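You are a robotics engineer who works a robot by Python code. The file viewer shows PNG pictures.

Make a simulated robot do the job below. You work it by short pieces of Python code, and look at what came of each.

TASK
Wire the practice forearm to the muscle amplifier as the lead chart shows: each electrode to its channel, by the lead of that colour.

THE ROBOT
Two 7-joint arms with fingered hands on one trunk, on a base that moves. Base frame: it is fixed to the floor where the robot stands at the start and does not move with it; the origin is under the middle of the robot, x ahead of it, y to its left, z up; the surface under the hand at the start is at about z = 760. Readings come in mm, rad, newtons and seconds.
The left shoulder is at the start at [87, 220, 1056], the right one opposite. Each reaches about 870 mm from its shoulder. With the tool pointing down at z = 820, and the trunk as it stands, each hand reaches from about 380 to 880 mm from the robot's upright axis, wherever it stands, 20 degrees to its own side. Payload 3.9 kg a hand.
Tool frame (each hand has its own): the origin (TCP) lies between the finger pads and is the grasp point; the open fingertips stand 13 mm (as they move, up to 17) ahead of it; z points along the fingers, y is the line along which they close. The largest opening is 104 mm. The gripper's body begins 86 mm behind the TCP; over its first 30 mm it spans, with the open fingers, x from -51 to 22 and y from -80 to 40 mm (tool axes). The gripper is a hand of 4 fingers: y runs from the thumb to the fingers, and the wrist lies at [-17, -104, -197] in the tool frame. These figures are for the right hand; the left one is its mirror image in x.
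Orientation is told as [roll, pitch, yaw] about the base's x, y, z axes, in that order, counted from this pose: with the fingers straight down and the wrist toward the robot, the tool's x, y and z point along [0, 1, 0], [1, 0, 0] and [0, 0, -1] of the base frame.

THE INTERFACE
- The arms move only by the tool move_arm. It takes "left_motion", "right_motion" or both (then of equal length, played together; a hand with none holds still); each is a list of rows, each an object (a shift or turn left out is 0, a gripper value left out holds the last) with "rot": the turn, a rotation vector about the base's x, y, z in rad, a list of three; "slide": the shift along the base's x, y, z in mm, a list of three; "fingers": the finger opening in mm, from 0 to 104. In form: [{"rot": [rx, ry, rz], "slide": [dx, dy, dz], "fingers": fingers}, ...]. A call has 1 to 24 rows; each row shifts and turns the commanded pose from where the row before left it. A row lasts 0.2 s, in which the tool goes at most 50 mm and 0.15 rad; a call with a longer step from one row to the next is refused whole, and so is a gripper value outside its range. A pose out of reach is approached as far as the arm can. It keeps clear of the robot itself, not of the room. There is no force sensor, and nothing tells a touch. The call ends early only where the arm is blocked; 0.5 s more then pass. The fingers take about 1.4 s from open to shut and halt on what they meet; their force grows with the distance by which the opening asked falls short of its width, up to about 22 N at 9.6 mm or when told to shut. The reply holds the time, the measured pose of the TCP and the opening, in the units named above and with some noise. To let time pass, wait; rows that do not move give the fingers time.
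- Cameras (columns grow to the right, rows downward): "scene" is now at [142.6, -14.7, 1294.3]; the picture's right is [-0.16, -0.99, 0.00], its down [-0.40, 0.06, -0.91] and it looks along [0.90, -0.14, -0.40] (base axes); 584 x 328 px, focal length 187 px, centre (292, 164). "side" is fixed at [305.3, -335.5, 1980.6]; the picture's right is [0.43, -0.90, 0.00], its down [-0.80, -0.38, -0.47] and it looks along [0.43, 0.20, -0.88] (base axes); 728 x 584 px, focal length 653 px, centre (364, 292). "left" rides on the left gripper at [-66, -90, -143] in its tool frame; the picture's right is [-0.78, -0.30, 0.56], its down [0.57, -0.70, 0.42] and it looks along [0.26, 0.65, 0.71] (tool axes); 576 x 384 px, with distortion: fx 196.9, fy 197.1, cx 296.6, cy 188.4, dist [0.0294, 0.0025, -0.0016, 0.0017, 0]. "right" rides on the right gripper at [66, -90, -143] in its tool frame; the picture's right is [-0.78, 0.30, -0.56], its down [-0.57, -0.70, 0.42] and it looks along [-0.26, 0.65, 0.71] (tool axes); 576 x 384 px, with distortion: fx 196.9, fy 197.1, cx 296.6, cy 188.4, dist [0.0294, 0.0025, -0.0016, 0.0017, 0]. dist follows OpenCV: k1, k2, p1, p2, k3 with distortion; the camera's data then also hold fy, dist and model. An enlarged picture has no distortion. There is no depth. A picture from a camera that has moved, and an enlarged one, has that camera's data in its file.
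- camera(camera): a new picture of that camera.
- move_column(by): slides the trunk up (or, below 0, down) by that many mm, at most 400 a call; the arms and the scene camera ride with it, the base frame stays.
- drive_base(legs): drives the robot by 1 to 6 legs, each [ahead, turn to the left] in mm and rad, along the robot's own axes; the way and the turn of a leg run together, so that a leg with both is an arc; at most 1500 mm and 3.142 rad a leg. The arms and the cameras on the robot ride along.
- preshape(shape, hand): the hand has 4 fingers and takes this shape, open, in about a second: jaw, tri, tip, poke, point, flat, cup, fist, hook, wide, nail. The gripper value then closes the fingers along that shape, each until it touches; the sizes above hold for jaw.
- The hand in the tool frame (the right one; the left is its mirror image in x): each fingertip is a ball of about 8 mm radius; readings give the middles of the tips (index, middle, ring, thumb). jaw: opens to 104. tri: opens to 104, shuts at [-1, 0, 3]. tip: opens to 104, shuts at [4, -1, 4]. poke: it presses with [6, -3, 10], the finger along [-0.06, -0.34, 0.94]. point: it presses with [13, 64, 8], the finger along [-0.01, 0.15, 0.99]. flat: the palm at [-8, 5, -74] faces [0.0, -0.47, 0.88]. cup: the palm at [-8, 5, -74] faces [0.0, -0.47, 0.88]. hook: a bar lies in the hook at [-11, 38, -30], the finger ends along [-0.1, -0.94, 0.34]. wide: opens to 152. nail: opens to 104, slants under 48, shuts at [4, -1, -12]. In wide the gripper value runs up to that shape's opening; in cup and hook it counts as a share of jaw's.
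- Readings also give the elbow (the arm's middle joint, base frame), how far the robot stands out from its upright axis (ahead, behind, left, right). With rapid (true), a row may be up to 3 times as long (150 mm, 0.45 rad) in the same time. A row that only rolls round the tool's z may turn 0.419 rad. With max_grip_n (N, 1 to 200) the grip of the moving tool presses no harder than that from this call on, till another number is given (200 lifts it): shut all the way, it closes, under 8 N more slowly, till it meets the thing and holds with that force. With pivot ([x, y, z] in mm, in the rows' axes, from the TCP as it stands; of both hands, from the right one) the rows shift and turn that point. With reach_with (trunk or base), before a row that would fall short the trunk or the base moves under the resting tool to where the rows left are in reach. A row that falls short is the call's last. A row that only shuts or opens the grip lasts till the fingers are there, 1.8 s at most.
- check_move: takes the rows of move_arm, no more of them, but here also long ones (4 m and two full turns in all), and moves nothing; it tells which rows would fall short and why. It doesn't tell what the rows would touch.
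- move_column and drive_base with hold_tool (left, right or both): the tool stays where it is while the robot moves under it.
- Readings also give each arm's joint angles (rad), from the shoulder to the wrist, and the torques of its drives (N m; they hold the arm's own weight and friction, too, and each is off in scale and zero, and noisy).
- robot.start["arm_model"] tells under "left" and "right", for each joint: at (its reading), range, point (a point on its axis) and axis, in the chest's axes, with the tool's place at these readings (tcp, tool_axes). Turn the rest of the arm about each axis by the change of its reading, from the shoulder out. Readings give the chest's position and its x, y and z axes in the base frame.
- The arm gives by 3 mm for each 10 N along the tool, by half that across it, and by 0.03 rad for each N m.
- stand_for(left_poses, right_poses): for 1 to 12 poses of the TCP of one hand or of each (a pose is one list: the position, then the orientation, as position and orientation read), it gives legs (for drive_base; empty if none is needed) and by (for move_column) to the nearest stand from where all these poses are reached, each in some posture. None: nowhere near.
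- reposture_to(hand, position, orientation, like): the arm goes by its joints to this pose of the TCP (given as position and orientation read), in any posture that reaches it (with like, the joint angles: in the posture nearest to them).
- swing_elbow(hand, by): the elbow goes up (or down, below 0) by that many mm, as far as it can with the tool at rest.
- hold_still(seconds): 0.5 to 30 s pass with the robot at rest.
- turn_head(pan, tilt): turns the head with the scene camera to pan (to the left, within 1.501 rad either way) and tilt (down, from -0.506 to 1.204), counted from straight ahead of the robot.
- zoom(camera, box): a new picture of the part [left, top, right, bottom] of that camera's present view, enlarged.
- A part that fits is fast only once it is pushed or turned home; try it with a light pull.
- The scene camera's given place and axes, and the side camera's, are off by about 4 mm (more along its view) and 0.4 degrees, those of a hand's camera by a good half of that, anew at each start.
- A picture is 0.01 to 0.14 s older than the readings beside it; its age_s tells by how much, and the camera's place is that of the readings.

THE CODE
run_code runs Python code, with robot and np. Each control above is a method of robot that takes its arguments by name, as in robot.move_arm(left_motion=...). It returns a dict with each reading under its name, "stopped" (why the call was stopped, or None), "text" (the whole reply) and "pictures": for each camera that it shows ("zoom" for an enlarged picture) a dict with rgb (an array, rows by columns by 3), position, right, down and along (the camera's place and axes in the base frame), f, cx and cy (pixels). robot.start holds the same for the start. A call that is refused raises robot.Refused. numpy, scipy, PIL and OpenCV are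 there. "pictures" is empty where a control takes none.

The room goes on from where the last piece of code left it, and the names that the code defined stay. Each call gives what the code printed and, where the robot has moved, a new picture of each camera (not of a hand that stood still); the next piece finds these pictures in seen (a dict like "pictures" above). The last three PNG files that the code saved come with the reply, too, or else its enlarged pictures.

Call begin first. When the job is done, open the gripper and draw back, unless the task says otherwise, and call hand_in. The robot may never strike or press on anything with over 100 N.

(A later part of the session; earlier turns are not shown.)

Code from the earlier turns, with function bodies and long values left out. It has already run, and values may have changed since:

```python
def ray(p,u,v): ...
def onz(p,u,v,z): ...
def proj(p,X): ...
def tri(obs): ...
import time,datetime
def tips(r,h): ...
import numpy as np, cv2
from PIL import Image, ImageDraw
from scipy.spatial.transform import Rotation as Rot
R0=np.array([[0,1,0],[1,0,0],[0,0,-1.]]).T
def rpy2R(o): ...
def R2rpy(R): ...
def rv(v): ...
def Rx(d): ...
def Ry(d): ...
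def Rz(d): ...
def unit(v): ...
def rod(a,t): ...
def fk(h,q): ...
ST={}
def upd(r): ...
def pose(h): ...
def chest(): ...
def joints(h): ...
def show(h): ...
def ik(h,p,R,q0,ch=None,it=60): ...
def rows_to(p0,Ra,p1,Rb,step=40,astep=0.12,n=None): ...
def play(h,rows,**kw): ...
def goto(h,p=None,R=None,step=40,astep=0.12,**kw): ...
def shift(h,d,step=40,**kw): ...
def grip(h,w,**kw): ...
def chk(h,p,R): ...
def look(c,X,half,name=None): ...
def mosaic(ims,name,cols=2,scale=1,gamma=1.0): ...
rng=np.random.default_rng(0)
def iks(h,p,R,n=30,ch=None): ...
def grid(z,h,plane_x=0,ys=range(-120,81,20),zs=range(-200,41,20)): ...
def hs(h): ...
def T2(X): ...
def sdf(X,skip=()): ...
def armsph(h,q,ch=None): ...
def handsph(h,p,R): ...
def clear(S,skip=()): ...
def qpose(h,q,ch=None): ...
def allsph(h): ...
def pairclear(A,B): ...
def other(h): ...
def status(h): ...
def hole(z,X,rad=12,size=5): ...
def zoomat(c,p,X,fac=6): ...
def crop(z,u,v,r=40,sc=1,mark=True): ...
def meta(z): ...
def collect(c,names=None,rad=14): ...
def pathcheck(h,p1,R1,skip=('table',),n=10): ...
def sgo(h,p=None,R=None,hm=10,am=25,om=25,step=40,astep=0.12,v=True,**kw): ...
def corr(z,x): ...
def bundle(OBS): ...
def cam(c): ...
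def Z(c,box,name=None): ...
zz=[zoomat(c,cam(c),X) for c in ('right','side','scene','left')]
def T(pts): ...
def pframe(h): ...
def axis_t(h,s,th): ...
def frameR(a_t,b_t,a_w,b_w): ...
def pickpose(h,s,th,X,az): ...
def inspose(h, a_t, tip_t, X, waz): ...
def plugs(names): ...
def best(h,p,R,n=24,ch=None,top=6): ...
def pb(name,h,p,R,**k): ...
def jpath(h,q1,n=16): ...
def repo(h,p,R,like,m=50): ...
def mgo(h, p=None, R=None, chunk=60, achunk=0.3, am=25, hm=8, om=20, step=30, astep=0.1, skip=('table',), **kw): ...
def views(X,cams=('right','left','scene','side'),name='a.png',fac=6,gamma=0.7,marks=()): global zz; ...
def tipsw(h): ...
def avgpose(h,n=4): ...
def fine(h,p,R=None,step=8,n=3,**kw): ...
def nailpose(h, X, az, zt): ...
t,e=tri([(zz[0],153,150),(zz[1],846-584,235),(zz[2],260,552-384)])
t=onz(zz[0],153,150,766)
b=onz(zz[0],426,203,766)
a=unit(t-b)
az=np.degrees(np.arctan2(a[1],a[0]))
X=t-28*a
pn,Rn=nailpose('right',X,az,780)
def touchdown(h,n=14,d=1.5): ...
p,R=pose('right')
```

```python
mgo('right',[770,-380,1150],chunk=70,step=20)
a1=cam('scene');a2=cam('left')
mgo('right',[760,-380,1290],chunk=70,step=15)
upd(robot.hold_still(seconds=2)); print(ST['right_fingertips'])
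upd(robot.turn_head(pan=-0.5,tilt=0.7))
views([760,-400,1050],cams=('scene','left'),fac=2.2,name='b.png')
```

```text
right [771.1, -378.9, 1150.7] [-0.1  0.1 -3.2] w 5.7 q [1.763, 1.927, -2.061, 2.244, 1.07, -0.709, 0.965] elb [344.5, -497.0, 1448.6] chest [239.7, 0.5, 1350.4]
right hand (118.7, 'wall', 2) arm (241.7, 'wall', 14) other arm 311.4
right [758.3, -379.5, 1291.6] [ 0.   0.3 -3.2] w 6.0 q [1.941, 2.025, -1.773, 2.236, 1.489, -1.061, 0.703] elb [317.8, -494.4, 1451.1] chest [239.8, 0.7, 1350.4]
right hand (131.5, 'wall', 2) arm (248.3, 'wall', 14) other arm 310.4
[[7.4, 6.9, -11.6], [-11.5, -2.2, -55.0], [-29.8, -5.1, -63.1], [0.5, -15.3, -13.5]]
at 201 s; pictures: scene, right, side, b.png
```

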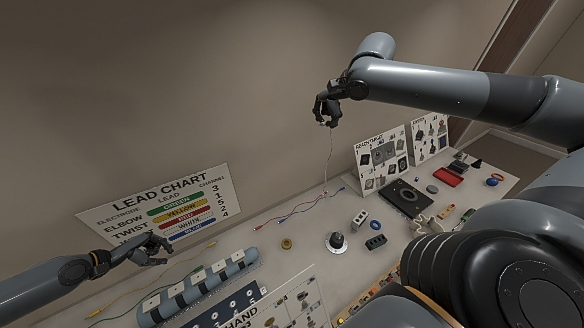

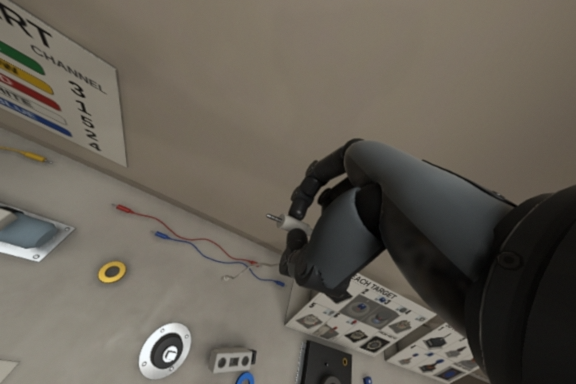

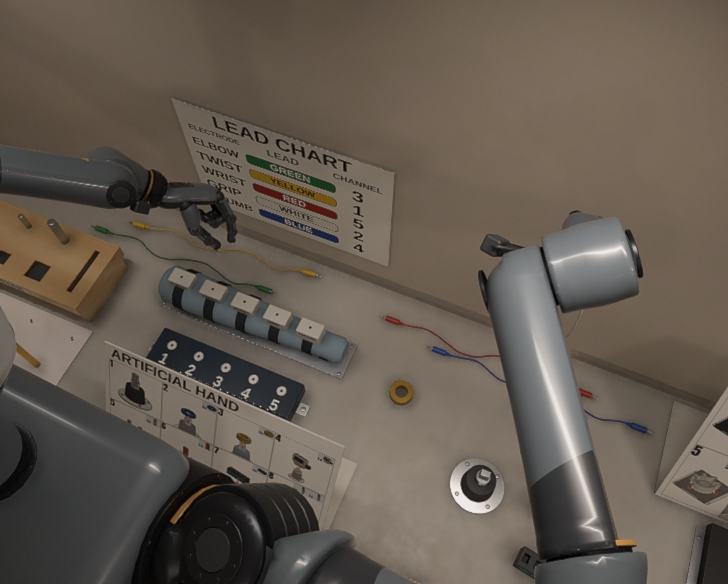

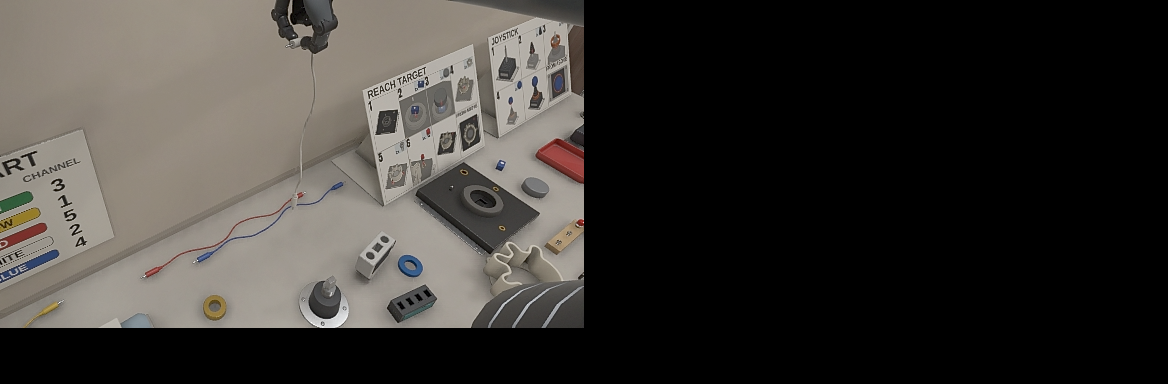

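```python
RL=Rx(-22)@R0
mgo('left',[740,200,1080],RL)
upd(robot.preshape(shape='tri',hand='left')); grip('left',44)
mgo('right',[750,-300,1450],chunk=200,step=15)
mgo('right',[740,20,1450],chunk=400,step=15)
upd(robot.turn_head(pan=0,tilt=0.7))
upd(robot.hold_still(seconds=4)); print(ST['right_fingertips'],ST['left_fingertips'])
views([740,0,1070],cams=('left','scene','side','right'),fac=4,name='b.png')
```

```text
left [740.6, 200.9, 1080.9] [-21.8  -0.5   0.2] w 11.9 q [0.864, 1.689, -1.372, 2.365, 0.557, -0.508, 1.639] elb [391.9, 501.6, 1390.7] chest [241.1, 0.7, 1348.5]
left hand (122.8, 'wall', 10) arm (159.6, 'card', 13) other arm 312.2
right [750.8, -300.3, 1450.0] [ 0.   0.3 -3.2] w 6.0 q [2.293, 1.778, -1.653, 2.065, 1.74, -1.44, 0.798] elb [372.3, -474.3, 1495.8] chest [241.1, -0.4, 1348.2]
right hand (135.3, 'wall', 2) arm (253.6, 'wall', 14) other arm 310.7
right [738.8, 20.9, 1450.6] [-0.1  0.3 -3.2] w 6.1 q [2.386, 0.974, -1.553, 1.906, 1.792, -1.447, 1.463] elb [492.0, -311.0, 1601.5] chest [242.0, 0.2, 1349.5]
right hand (132.4, 'wall', 2) arm (257.9, 'wall', 14) other arm 246.4
[[7.9, 7.4, -11.7], [-11.5, -2.2, -55.0], [-29.8, -5.1, -63.1], [0.6, -15.2, -13.0]] [[-11.0, 29.8, 3.8], [11.6, 28.8, 3.3], [29.7, -7.0, -54.0], [0.1, -31.1, 3.2]]
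at 221 s; pictures: scene, right, left, side, b.png
```

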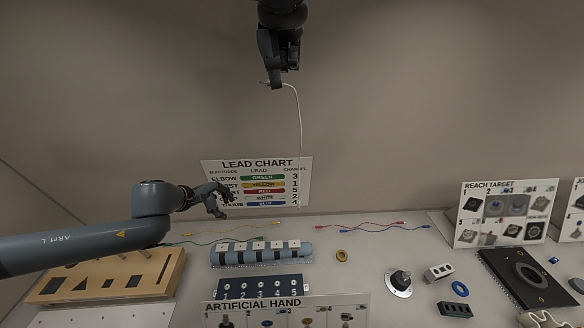

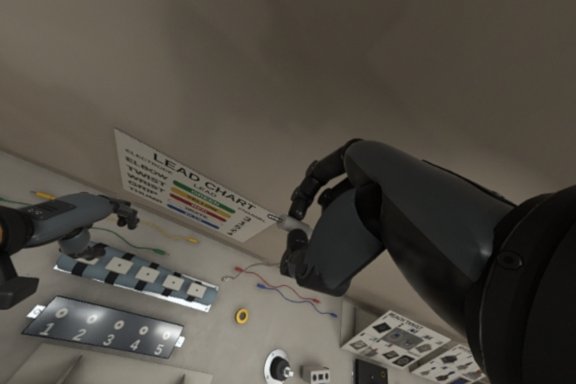

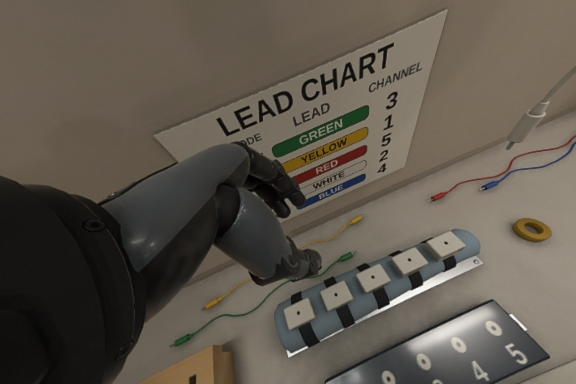

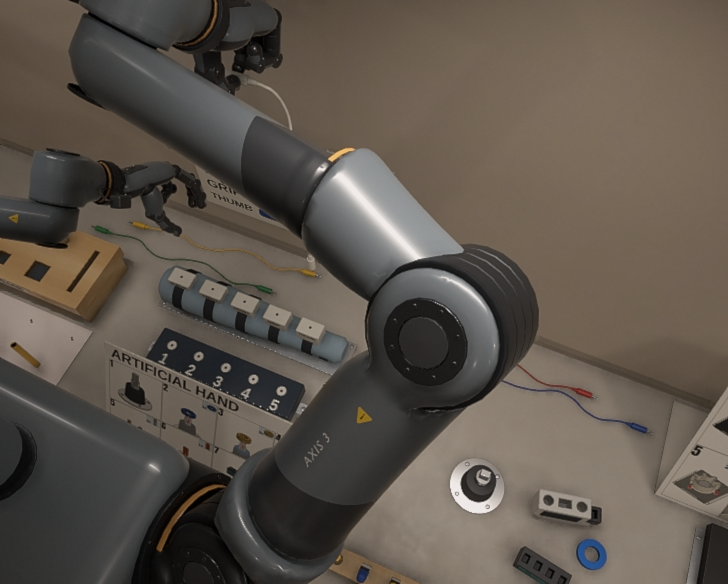

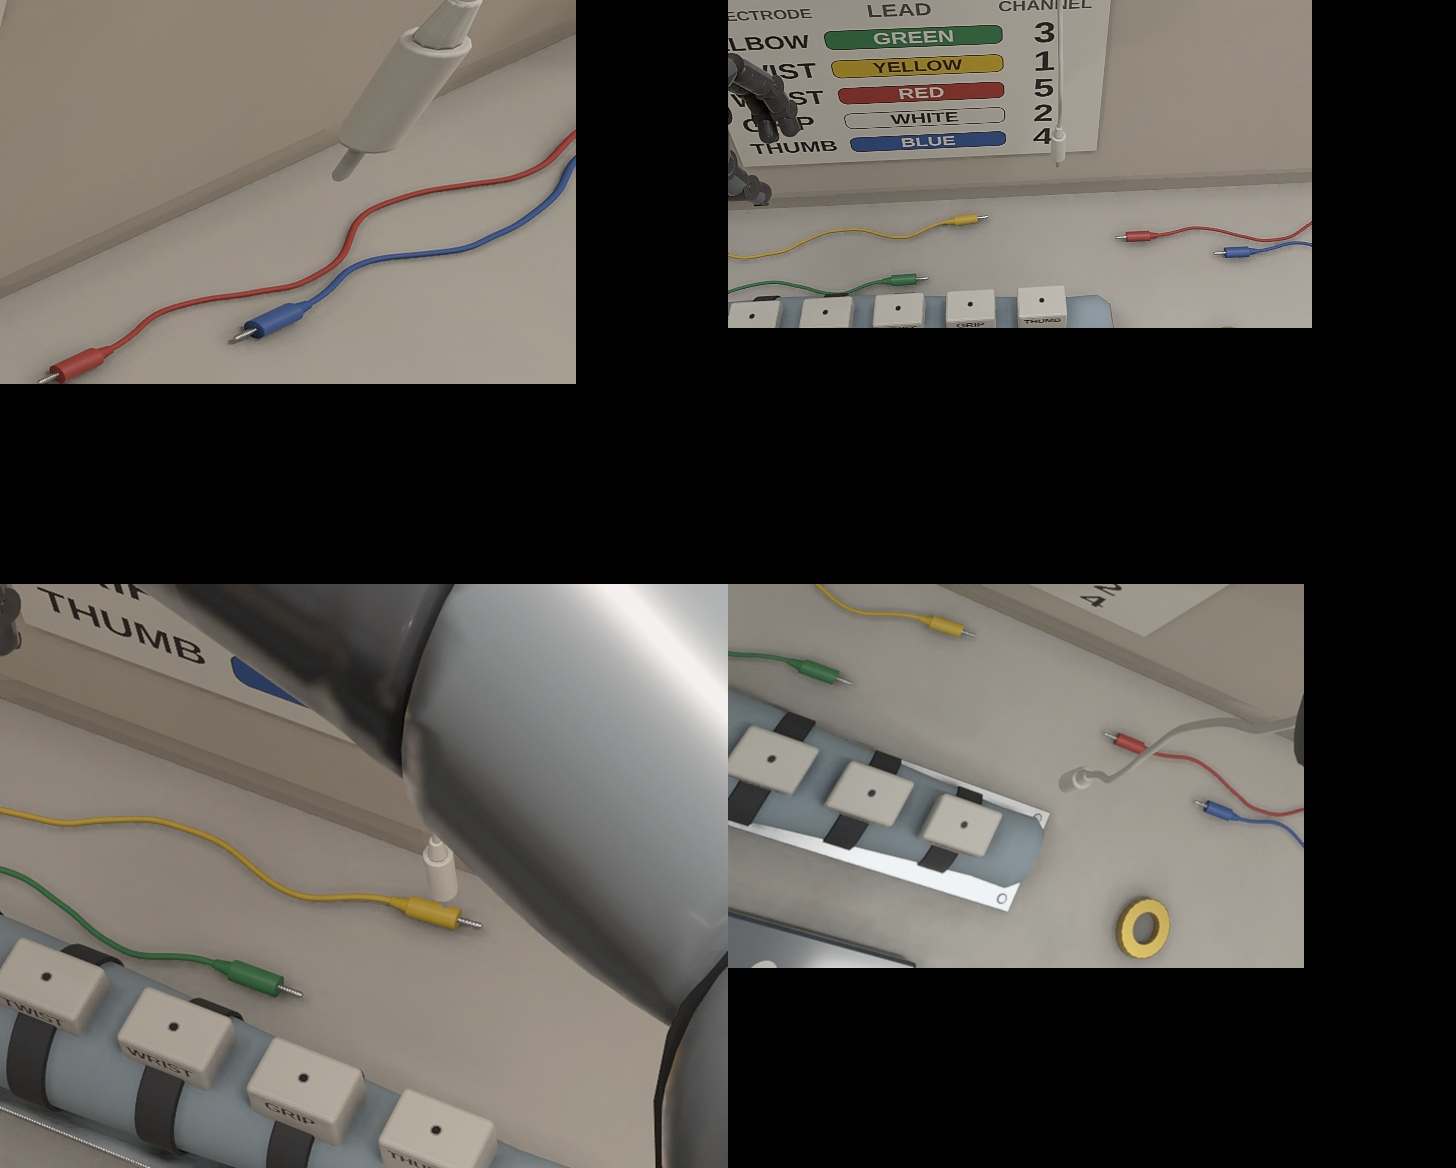

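```python
lib6=r'''
from scipy.optimize import minimize
from scipy.ndimage import map_coordinates
RB=5.9;RP=1.75
def projN(z,X):
    d=X-z['position'];w=d@z['along'];return np.stack([z['cx']+z['f']*(d@z['right'])/w,z['cy']+z.get('fy',z['f'])*(d@z['down'])/w],-1)
def outline(z,tip,a):
    v=unit(tip-25*a-z['position']);n=unit(np.cross(a,v));m=np.cross(n,a)   # m: away from the camera, across the axis
    P=[];N=[];W=[]
    tb=np.arange(15,41.5,2.0)[:,None];tp=np.arange(3,13.5,1.5)[:,None]
    for sg in(1,-1):
        P+=[tip-tb*a+sg*RB*n,tip-tp*a+sg*RP*n];N+=[np.tile(sg*n,(len(tb),1)),np.tile(sg*n,(len(tp),1))];W+=[np.ones(len(tb)),np.ones(len(tp))]
    ph=np.radians(np.arange(-60,61,20))[:,None];ca=v@a;ap=unit(a-v*ca)
    D=np.cos(ph)*ap+np.sin(ph)*n
    hid=ca>0 and (14*np.sqrt(1-ca*ca)<(RB+0.5)*ca)
    P.append(tip-1.4*a+1.4*D);N.append(D);W.append(np.ones(len(ph))*(0 if hid else 1.0))
    if ca>0: # pin points away: part of it hides behind the body
        vis=(14-tp[:,0])*np.sqrt(1-ca*ca)>RB*ca;W[1]=W[1]*vis;W[3]=W[3]*vis
    sf=1 if ca>0 else -1
    ph=np.radians([-70,-55,-40,-25,25,40,55,70])[:,None]
    for t,sg,dirn in((14,sf,1),(42,-sf,-1)):
        Q=tip-t*a+(RB-0.2)*(np.cos(ph)*m*sg+np.sin(ph)*n);P.append(Q)
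        N.append(dirn*ap*np.cos(ph)+n*np.sin(ph)*abs(ca));W.append(np.ones(len(ph)))
    P=np.concatenate(P);N=np.concatenate(N);U=projN(z,P);Dn=projN(z,P+0.05*N)-U
    return U,Dn/(np.linalg.norm(Dn,axis=1,keepdims=True)+1e-12),np.concatenate(W)
def grads(z,smm,X):
    k=z['f']/((X-z['position'])@z['along']);sg=max(0.8,smm*k);I=np.sqrt(z['rgb'].astype(np.float32)/255)*255
    I=cv2.GaussianBlur(I,(0,0),sg);return cv2.Sobel(I,cv2.CV_32F,1,0,ksize=3)/8*sg*2.5,cv2.Sobel(I,cv2.CV_32F,0,1,ksize=3)/8*sg*2.5
def escore(z,G,tip,a):
    U,Dn,W=outline(z,tip,a);u=U[:,0].astype(np.float32)[None];v=U[:,1].astype(np.float32)[None]
    gx=cv2.remap(G[0],u,v,cv2.INTER_LINEAR)[0];gy=cv2.remap(G[1],u,v,cv2.INTER_LINEAR)[0]
    gn=np.linalg.norm(gx*Dn[:,:1]+gy*Dn[:,1:],axis=1);gt=np.linalg.norm(gx*Dn[:,1:]-gy*Dn[:,:1],axis=1)
    return float((W*np.log1p(np.maximum(gn-0.7*gt,0)/12)).sum())
def fitplug(zs,tip0,a0,pos=2.0,ang=5.0,starts=6,flat=False,scales=(0.9,0.45,0.2)):
    zs=[z for z in zs if z is not None];a0=unit(a0);b1=unit(np.cross(a0,[0,0,1.] if abs(a0[2])<0.9 else [1.,0,0]));b2=np.cross(a0,b1);c0=np.array(tip0,float)-20*a0
    def dec(x):
        a=unit(a0+(x[3]*b1+(0 if flat else x[4])*b2)/25);c=c0+x[:3]*([1,1,0] if flat else 1);return c+20*a,a
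    sd=np.array([pos]*3+[np.radians(ang)*25]*2);C=[np.zeros(5)]+[rng.normal(size=5)*sd for _ in range(starts-1)]
    for si,sm in enumerate(scales):
        G=[grads(z,sm,c0) for z in zs]
        f=lambda x:-sum(escore(z,g,*dec(x)) for z,g in zip(zs,G))+0.15*((x/sd)**2).sum()
        out=[]
        for x0 in C:
            r=minimize(f,x0,method='Nelder-Mead',options=dict(initial_simplex=np.vstack([x0,x0+np.eye(5)*sm*1.5]),xatol=0.03,fatol=0.03,maxfev=260));out.append((r.fun,r.x))
        out.sort(key=lambda t:t[0]);C=[o[1] for o in out[:max(1,3-si*2+1 if si==0 else 2-si+1)]]
    tip,a=dec(C[0]);return tip,a,[round(escore(z,g,tip,a)) for z,g in zip(zs,G)]
def overlay(zs,tip,a,name='a.png',marks=(),half=42,px=380,gamma=0.7,ret=False):
    ims=[]
    for z in zs:
        if z is None: continue
        c=tip-18*a;k=z['f']/((c-z['position'])@z['along']);u,v=projN(z,c);sc=px/(2*half*k)
        M=np.array([[sc,0,px/2-sc*u],[0,sc,px/2-sc*v]]);I=cv2.warpAffine(z['rgb'],M,(px,px),flags=cv2.INTER_CUBIC if sc>1 else cv2.INTER_AREA)
        im=Image.fromarray((255*(I/255.)**gamma).astype(np.uint8));d=ImageDraw.Draw(im);U,Dn,W=outline(z,tip,a)
        for (x,y),w in zip(U@M[:,:2].T+M[:,2],W):
            if w>0: d.rectangle([x-0.6,y-0.6,x+0.6,y+0.6],fill=(0,255,255))
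        for m in marks:
            x,y=M[:,:2]@projN(z,np.array(m,float))+M[:,2];d.line([x-4,y,x+4,y],fill=(255,0,255));d.line([x,y-4,x,y+4],fill=(255,0,255))
        ims.append(im)
    if ret: return ims
    mosaic(ims,name,cols=4)
def shots(X,cams,span=55):
    out=[]
    for c in cams:
        p=cam(c);X=np.array(X,float);dep=(X-p['position'])@p['along']
        if dep<30: out.append(None);continue
        off=np.linalg.norm(X-p['position'])/dep
        fac=min(6,p['rgb'].shape[0]/(2*span*off*p['f']/dep));out.append(zoomat(c,p,X,max(fac,1.5)))
    return out
'''
exec(lib6)
t,e=tri([(zz[0],337,178),(zz[1],1057-728,167)]);b,e2=tri([(zz[0],437,42),(zz[1],1058-728,135),(zz[2],437,852-584)]);print(t,e,b,e2,np.linalg.norm(t-b))
tp,ax=t,unit(t-b)
for k in range(3):
    zs=shots(tp-20*ax,('left','scene','side','right'));t0=time.time()
    tp,ax,sc=fitplug(zs,tp,ax);print(tp,ax,sc,time.time()-t0)
    upd(robot.hold_still(seconds=0.8))
overlay(zs,tp,ax)
```

```text
[ 749.1   -30.45 1053.05] [0.22, 0.22] [ 749.46  -30.08 1094.43] [0.83, 0.21, 0.97] 41.38150571772439
[ 749.39  -30.44 1053.13] [-0.01  0.01 -1.  ] [45, 41, 37, 27] 5.46509861946106
[ 750.02  -28.06 1053.03] [-0.    0.01 -1.  ] [43, 53, 35, 28] 6.1745710372924805
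[ 750.02  -28.07 1052.92] [-0.01  0.01 -1.  ] [44, 52, 36, 29] 5.837378740310669
at 223 s; pictures: scene, side, a.png
```

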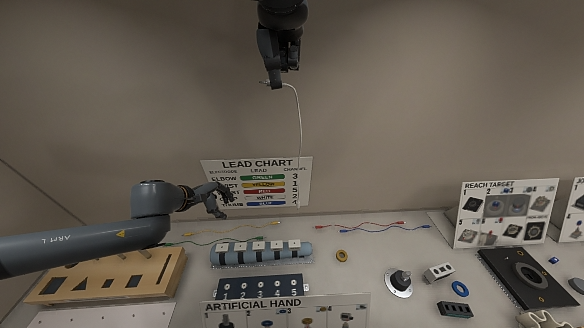

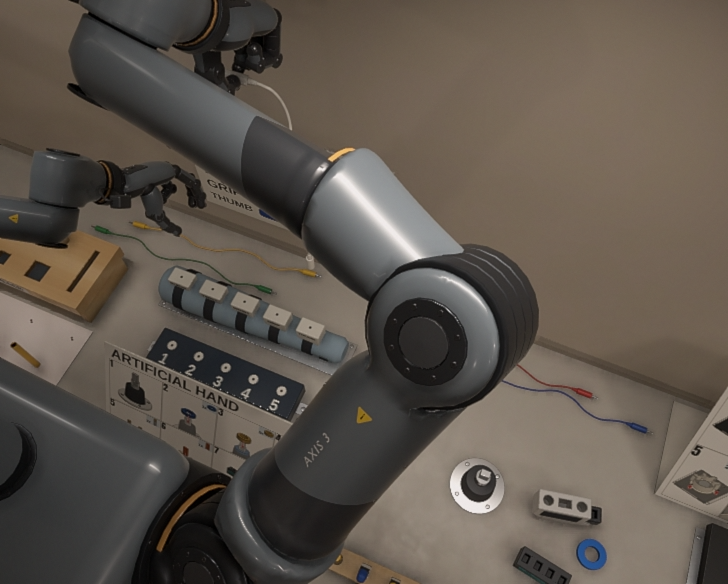

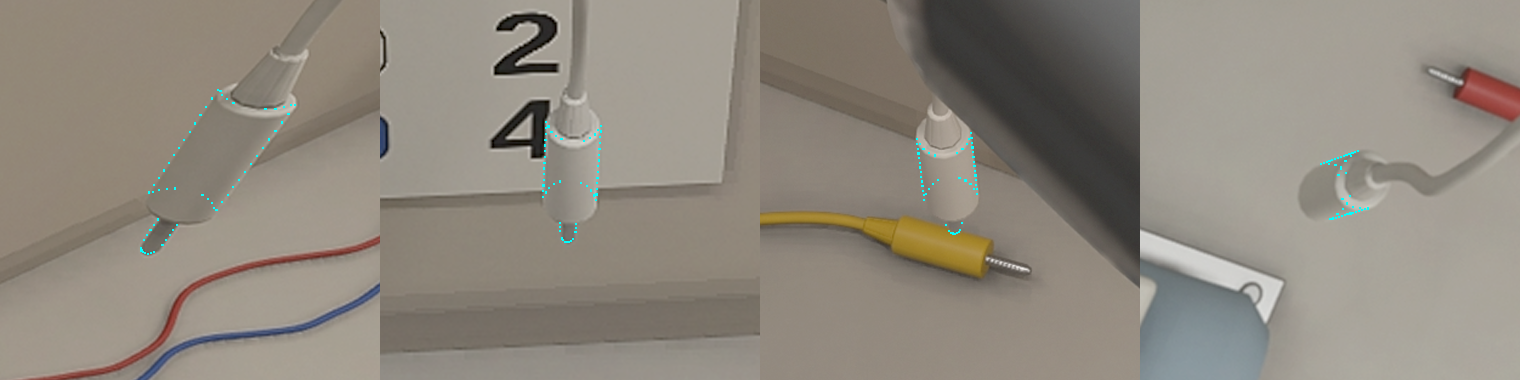

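```python
lib6=lib6.replace("sf=1 if ca>0 else -1","sf=-1 if ca>0 else 1");exec(lib6)
for k in range(6):
    upd(robot.hold_still(seconds=0.5))
    zs=shots(tp-20*ax,('left','scene'))
    tp,ax,sc=fitplug(zs,tp,ax,starts=2);print(ST['clock'],tp,ax,sc)
overlay(zs,tp,ax)
```

```text
223.9 [ 750.24  -28.38 1052.17] [ 0.01 -0.   -1.  ] [52, 59]
224.4 [ 750.18  -28.32 1052.24] [ 0.01 -0.   -1.  ] [52, 58]
224.9 [ 750.14  -28.22 1052.31] [ 0.01 -0.   -1.  ] [54, 58]
225.4 [ 750.16  -28.35 1052.36] [ 0.01 -0.   -1.  ] [53, 58]
225.9 [ 750.22  -28.36 1052.29] [ 0.01 -0.   -1.  ] [53, 58]
226.4 [ 750.24  -28.33 1052.27] [ 0.01 -0.   -1.  ] [52, 58]
at 226 s; pictures: scene, side, a.png
```

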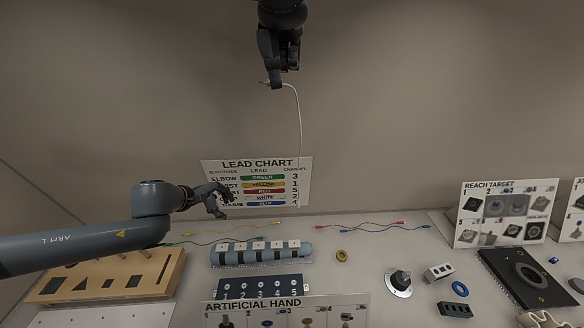

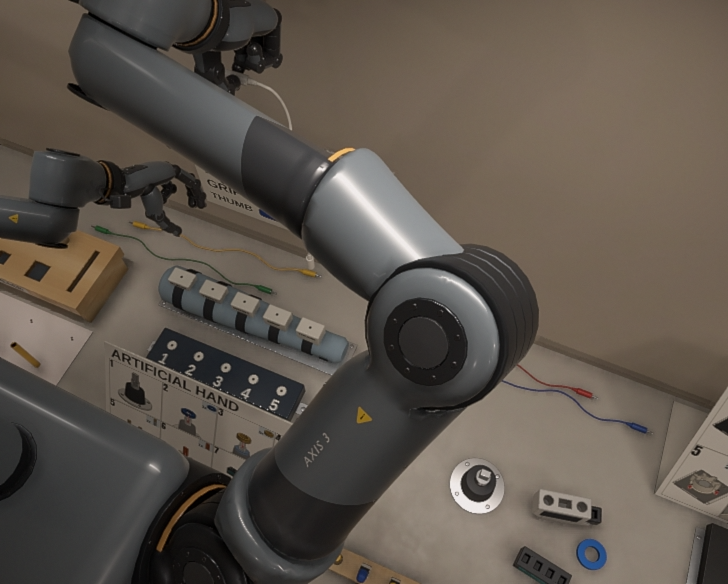

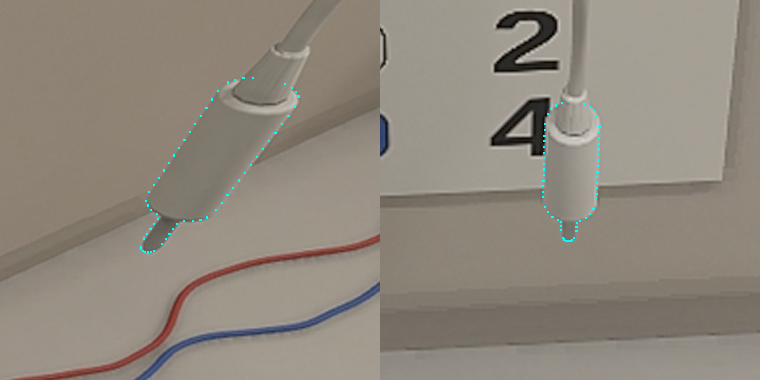

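```python
CT={'left':np.array([1.3,1.5,3.5]),'right':np.array([-1.3,1.5,3.5])}
Xg=tp-30*ax; pg=Xg-RL@CT['left']
mgo('left',pg+[0,45,0],RL,chunk=100,step=25)
fine('left',pg,RL,step=8); upd(robot.hold_still(seconds=1.0))
zs=shots(tp-20*ax,('left','scene','side','right'))
tp,ax,sc=fitplug(zs,tp,ax,starts=3);p,R=avgpose('left');print(tp,ax,sc,'pinch point in tool',R.T@(tp-30*ax-p),R.T@ax)
overlay(zs,tp,ax,marks=tipsw('left')[[0,1,3]])
```

```text
left [747.4, 17.2, 1086.6] [-22.    0.2   0. ] w 43.9 q [1.002, 1.087, -1.374, 2.274, 0.468, -1.012, 1.834] elb [519.2, 429.1, 1307.7] chest [240.9, 1.1, 1352.8]
left hand (123.5, 'wall', 10) arm (157.4, 'card', 13) other arm 159.5
[ 747.43  -28.97 1051.44] [ 0. -0. -1.] [57, 35, 55, 4] pinch point in tool [ 0.65 -2.06  4.03] [0.37 0.   0.93]
at 235 s; pictures: scene, left, side, a.png
```

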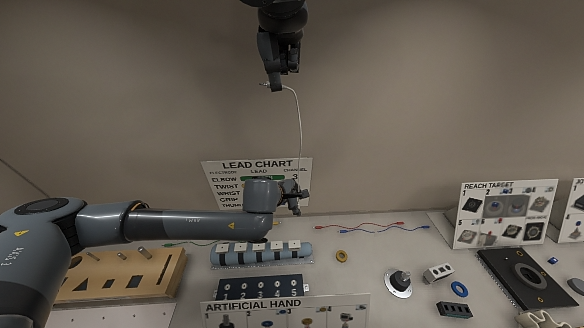

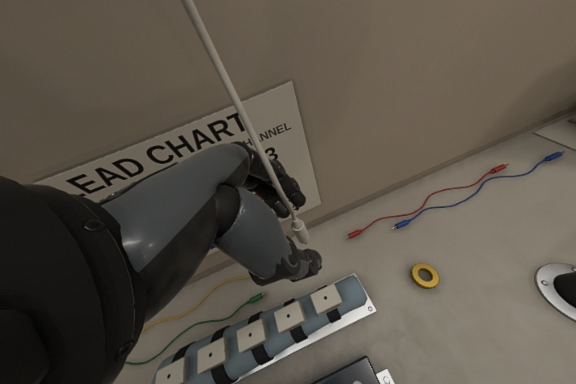

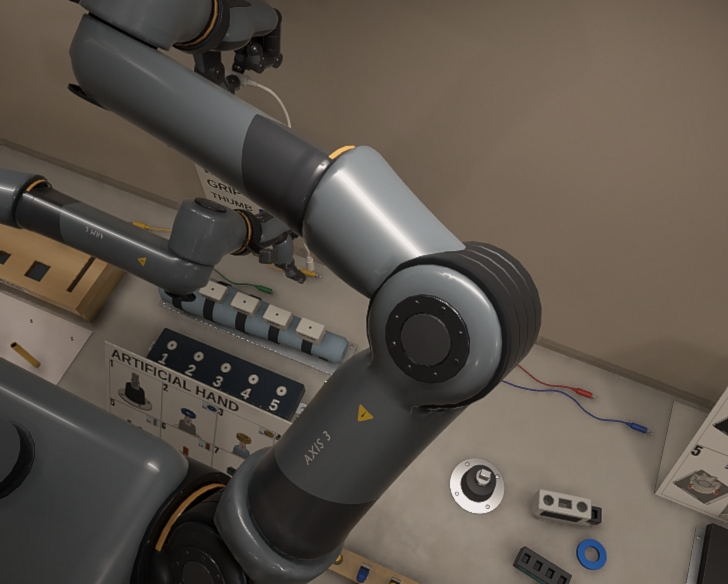

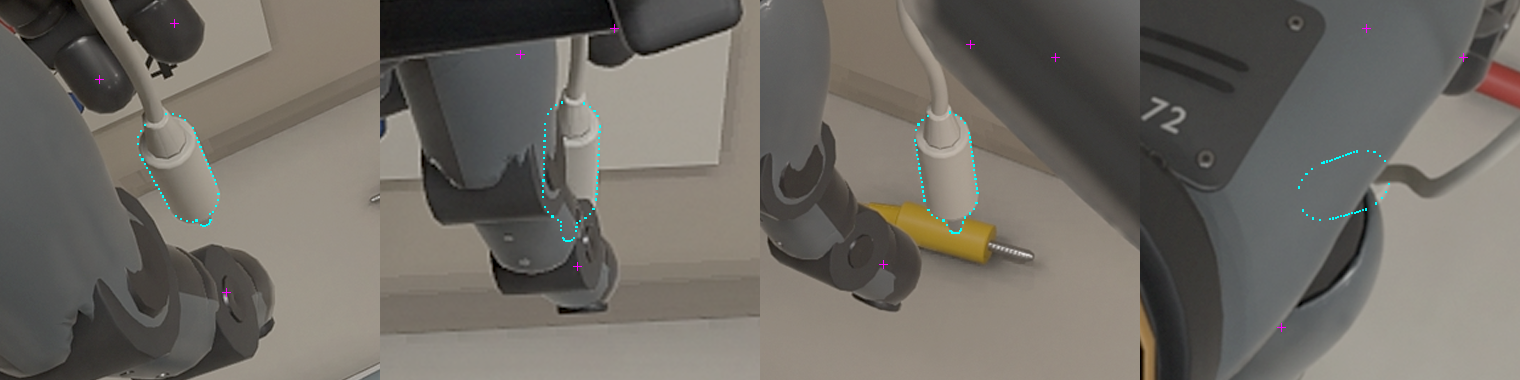

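```python
shift('left',[-3,0,0],step=3)
grip('left',24,max_grip_n=6); grip('left',0,max_grip_n=6); upd(robot.hold_still(seconds=1.0))
show('left');print(ST['left_fingertips'])
def inhand(h,cams,guess=None,starts=4,name='a.png',pos=2.0,ang=6.0):
    p,R=avgpose(h,3);t0,a0=guess if guess is not None else IH[h]
    zs=shots(p+R@(t0-18*a0),cams);tp,ax,sc=fitplug(zs,p+R@t0,R@a0,starts=starts,pos=pos,ang=ang)
    IH[h]=(R.T@(tp-p),R.T@ax);print(h,'tip',tp,'axis',ax,sc,'| tool: tip',IH[h][0],'axis',IH[h][1].round(3).tolist(),'at30',IH[h][0]-30*IH[h][1])
    if name: overlay(zs,tp,ax,name)
    return zs,tp,ax
IH={}
a0=unit([0.3,0,0.95]);zs,tp,ax=inhand('left',('left','scene','side'),(CT['left']+30*a0,a0))
```

```text
left [746.4, -28.4, 1085.0] [-21.8  -0.2   0. ] w 3.0 q [1.03, 0.925, -1.382, 2.21, 0.445, -1.108, 1.868] elb [549.0, 395.8, 1284.4] chest [241.8, -0.4, 1352.7]
[[-6.8, 6.7, 4.3], [10.7, 7.8, 3.9], [30.4, -6.1, -60.5], [0.8, -11.4, 2.5]]
left tip [ 750.22  -32.12 1053.25] axis [ 0.07 -0.11 -0.99] [41, 51, 37] | tool: tip [ 8.33  3.72 30.88] axis [0.265, 0.071, 0.962] at30 [0.38 1.6  2.03]
at 240 s; pictures: scene, left, side, a.png
```

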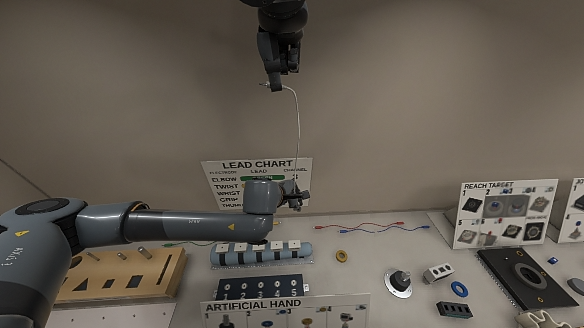

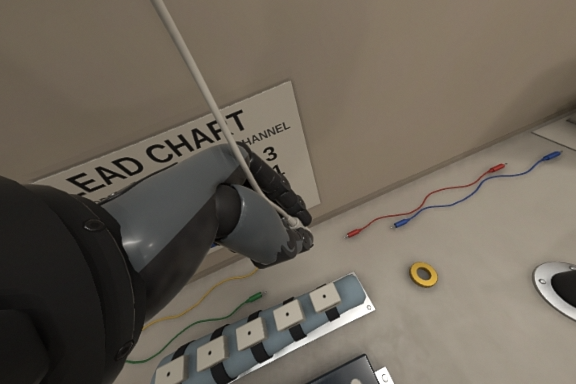

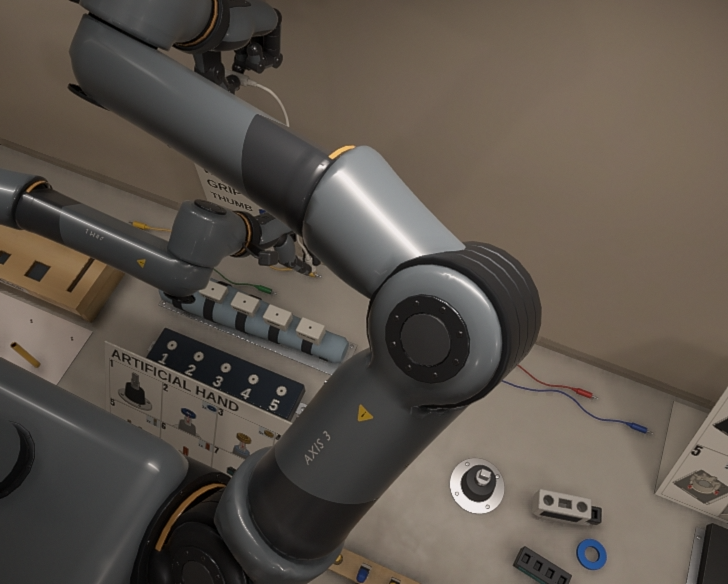

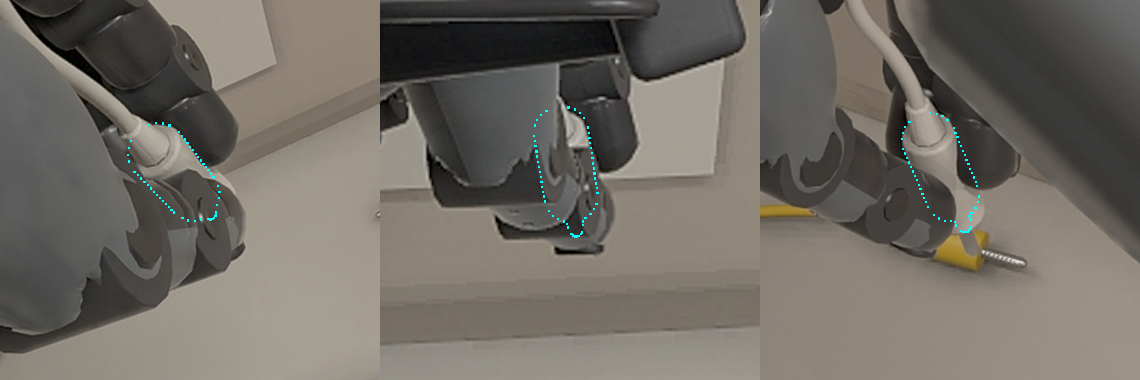

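```python
lib7=r'''
def both(pl=None,Rl=None,pr=None,Rr=None,step=20,astep=0.08,om=20,hm=20,am=25,dry=False,**kw):
    G={'left':(pl,Rl),'right':(pr,Rr)};S={};n=1
    for h in G:
        p0,Ra=pose(h);p=p0 if G[h][0] is None else np.array(G[h][0],float);R=Ra if G[h][1] is None else G[h][1];w=Rot.from_matrix(R@Ra.T).as_rotvec()
        S[h]=(p0,Ra,p,R,w);n=int(max(n,np.ceil(np.linalg.norm(p-p0)/step),np.ceil(np.linalg.norm(w)/astep)))
    n=min(n,24);q={h:joints(h) for h in G};hc=[];ac=[];oc=[]
    for t in np.linspace(0,1,9)[1:]:
        A={}
        for h in G:
            p0,Ra,p,R,w=S[h];pt=p0+(p-p0)*t;Rt=rv(w*t)@Ra;q[h],e=ik(h,pt,Rt,q[h]);a=handsph(h,pt,Rt);b=armsph(h,q[h]);A[h]=np.r_[a,b];hc.append(clear(a)+(h,));ac.append(clear(b)+(h,))
        oc.append(pairclear(A['left'],A['right']))
    rows={h+'_motion':rows_to(S[h][0],S[h][1],S[h][2],S[h][3],n=n) for h in G}
    t=robot.check_move(**rows)['text'];bad='short' in t
    if dry or bad or min(hc)[0]<hm or min(ac)[0]<am or min(oc)<om:
        print('NOT MOVED',min(hc),min(ac),min(oc),[l[:230] for l in t.split('\n') if 'short' in l]);return False
    r=upd(robot.move_arm(**rows,**kw))
    for h in G: show(h)
    print('clear',min(hc),min(ac),min(oc));return not r.get('stopped')
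'''
exec(lib7)
grip('left',0,max_grip_n=12); print(ST['left_grip_width'],ST['left_fingertips'])
both([740,90,1150],None,[745,-90,1310],None) and both([740,115,1290],None,[750,-110,1240],None)
upd(robot.hold_still(seconds=1)); print(ST['left_grip_width'],ST['left_fingertips'],ST['right_grip_width'])
views([740,0,1250],cams=('scene',),fac=2.5,name='b.png')
```

```text
2.5 [[-7.8, 6.4, 3.9], [10.7, 7.8, 3.9], [30.1, -4.7, -63.7], [-0.3, -10.2, 2.4]]
left [739.0, 90.5, 1148.8] [-21.8  -0.2   0. ] w 2.2 q [1.007, 1.435, -1.23, 2.457, 0.71, -0.906, 1.696] elb [455.9, 479.5, 1366.1] chest [241.4, -0.6, 1352.7]
right [744.9, -89.0, 1310.6] [ 0.   0.3 -3.2] w 5.8 q [2.182, 1.337, -1.761, 2.358, 1.438, -1.225, 1.552] elb [470.3, -409.4, 1543.4] chest [241.4, -0.6, 1352.7]
clear (127.2, 'wall', 10, 'left') (162.3, 'card', 13, 'left') 107.3
left [739.9, 116.0, 1292.5] [-21.8  -0.2   0. ] w 2.2 q [1.33, 1.644, -1.037, 2.475, 1.358, -0.986, 1.457] elb [422.0, 483.8, 1442.9] chest [241.7, -0.6, 1352.3]
right [749.2, -110.4, 1239.2] [ 0.   0.3 -3.2] w 5.8 q [2.054, 1.361, -1.885, 2.423, 1.189, -1.133, 1.639] elb [481.7, -420.6, 1517.0] chest [241.7, -0.6, 1352.3]
clear (126.9, 'wall', 10, 'left') (233.8, 'card', 13, 'left') 85.6
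1.8 [[-7.1, 5.7, 3.8], [10.7, 7.8, 3.9], [30.2, -3.8, -64.8], [-0.3, -10.2, 2.4]] 5.8
at 246 s; pictures: scene, right, left, side, b.png
```

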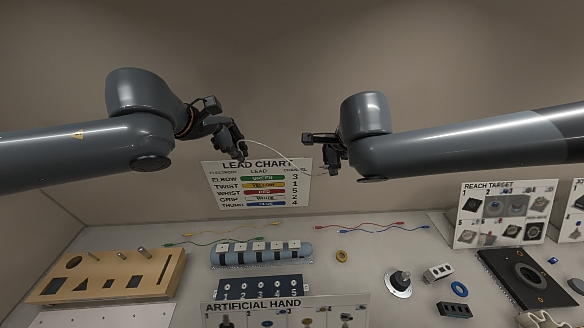

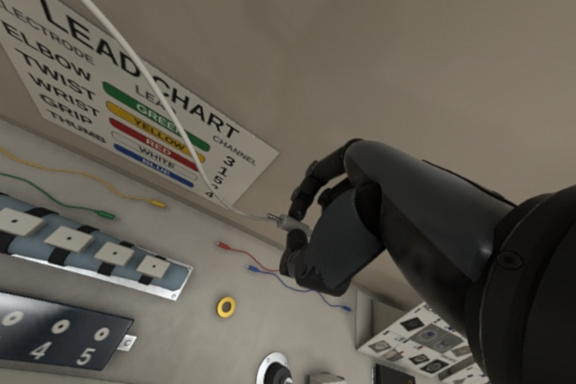

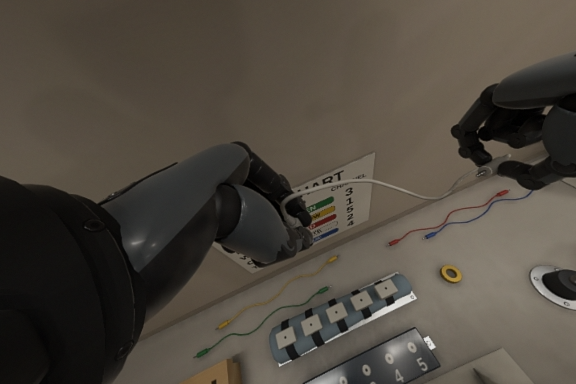

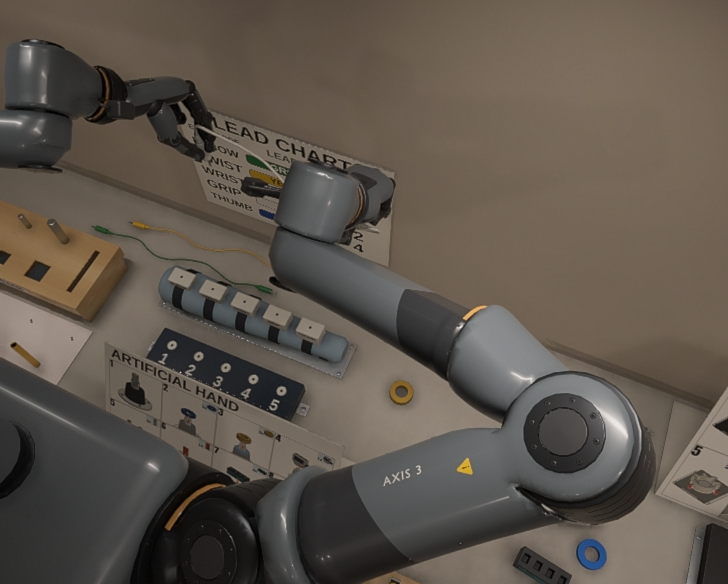

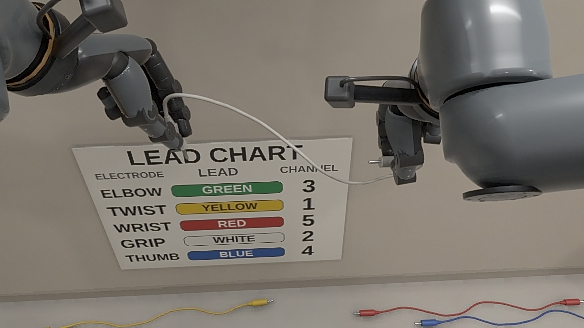

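```python
p,R=pose('left')
views(p+[0,0,-5],cams=('scene','side','left'),name='b.png',gamma=0.6)
```

```text
at 246 s; pictures: b.png
```

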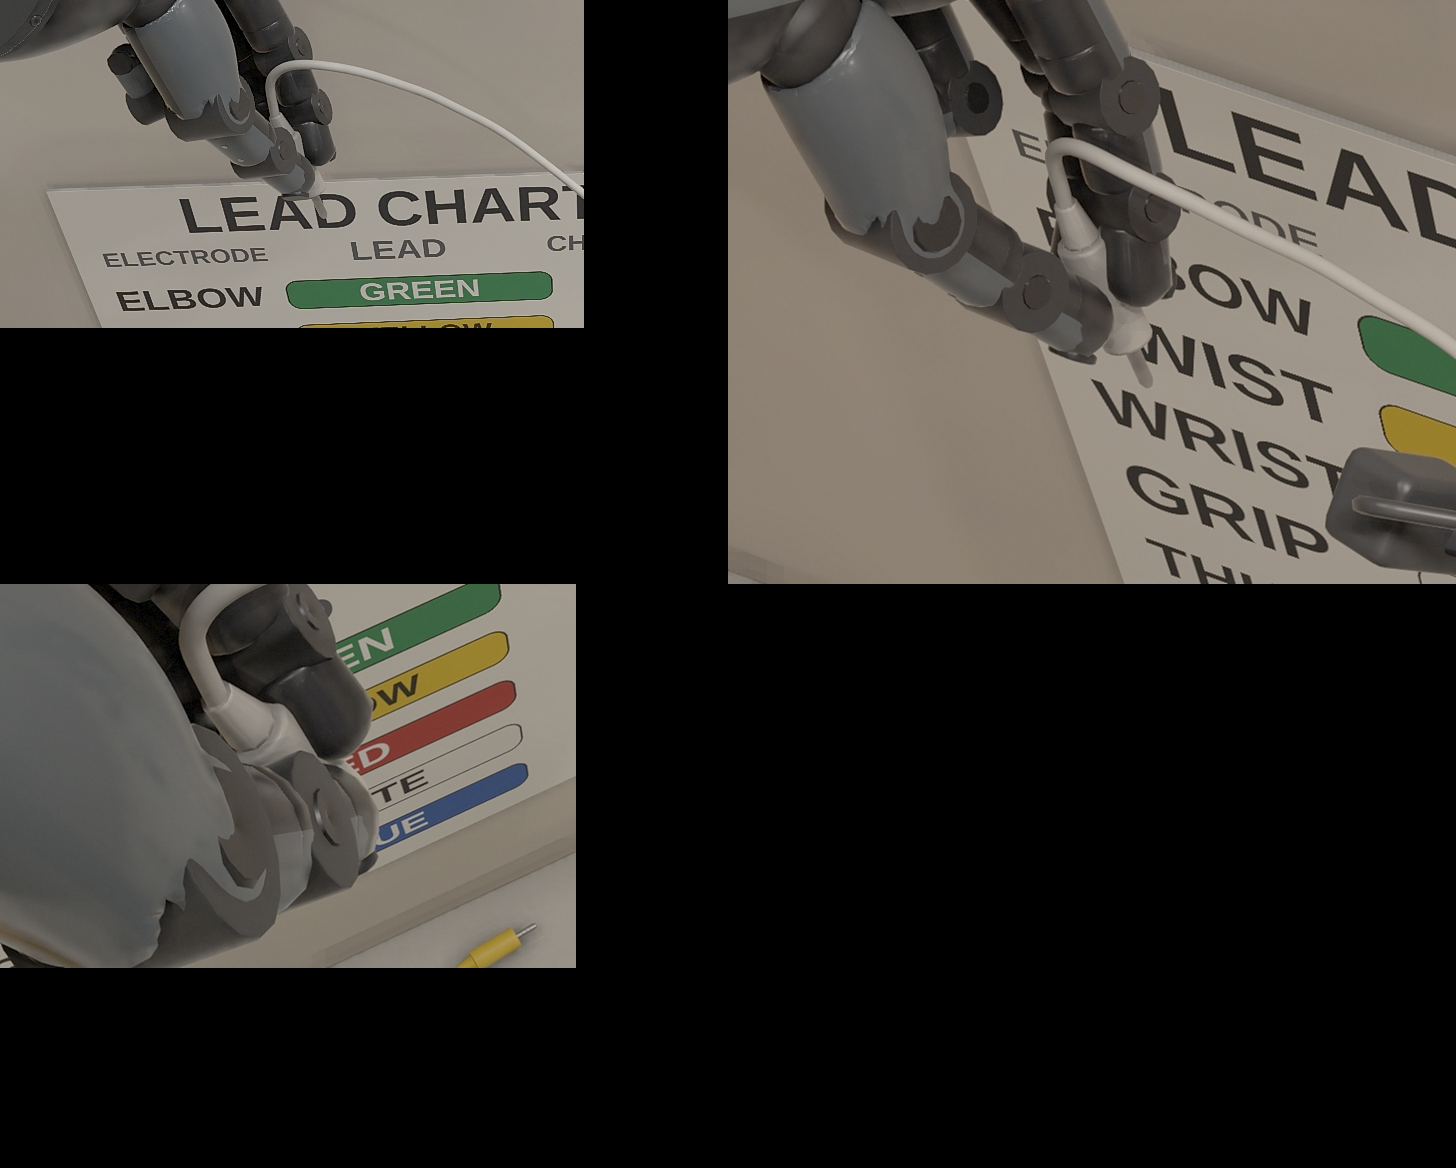

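```python
t,e=tri([(zz[0],324,219),(zz[1],1149-728,386)]);b,e2=tri([(zz[0],274,114),(zz[1],1065-728,207),(zz[2],219,697-584)]);print(t,e,b,e2,np.linalg.norm(t-b))
p,R=avgpose('left');a=unit(t-b)
zs,tp,ax=inhand('left',('left','scene','side'),(R.T@(t-p),R.T@a),pos=0.7,ang=2,name='a.png')
both([745,80,1400],None,[755,-40,1170],None)
upd(robot.hold_still(seconds=0.5))
views([740,0,1250],cams=('scene',),fac=2,name='b.png')
```

```text
[ 740.22  108.06 1257.28] [0.51, 0.51] [ 744.04  120.29 1309.14] [0.22, 0.17, 0.32] 53.41844060262278
left tip [ 740.2   107.92 1257.9 ] axis [-0.08 -0.28 -0.96] [29, 46, 49] | tool: tip [ 5.    0.09 34.83] axis [0.096, -0.082, 0.992] at30 [2.13 2.56 5.07]
left [745.9, 79.8, 1399.5] [-21.7  -0.1   0. ] w 1.8 q [1.555, 1.456, -0.908, 2.285, 1.587, -1.257, 1.436] elb [472.5, 456.0, 1461.9] chest [242.1, -0.2, 1352.4]
right [756.6, -40.4, 1169.3] [-0.1  0.3 -3.2] w 5.9 q [1.934, 1.042, -1.908, 2.306, 1.018, -1.136, 1.897] elb [548.4, -360.6, 1504.4] chest [242.1, -0.2, 1352.4]
clear (119.1, 'wall', 2, 'right') (244.5, 'wall', 14, 'right') 73.6
at 250 s; pictures: scene, right, left, side, a.png, b.png
```

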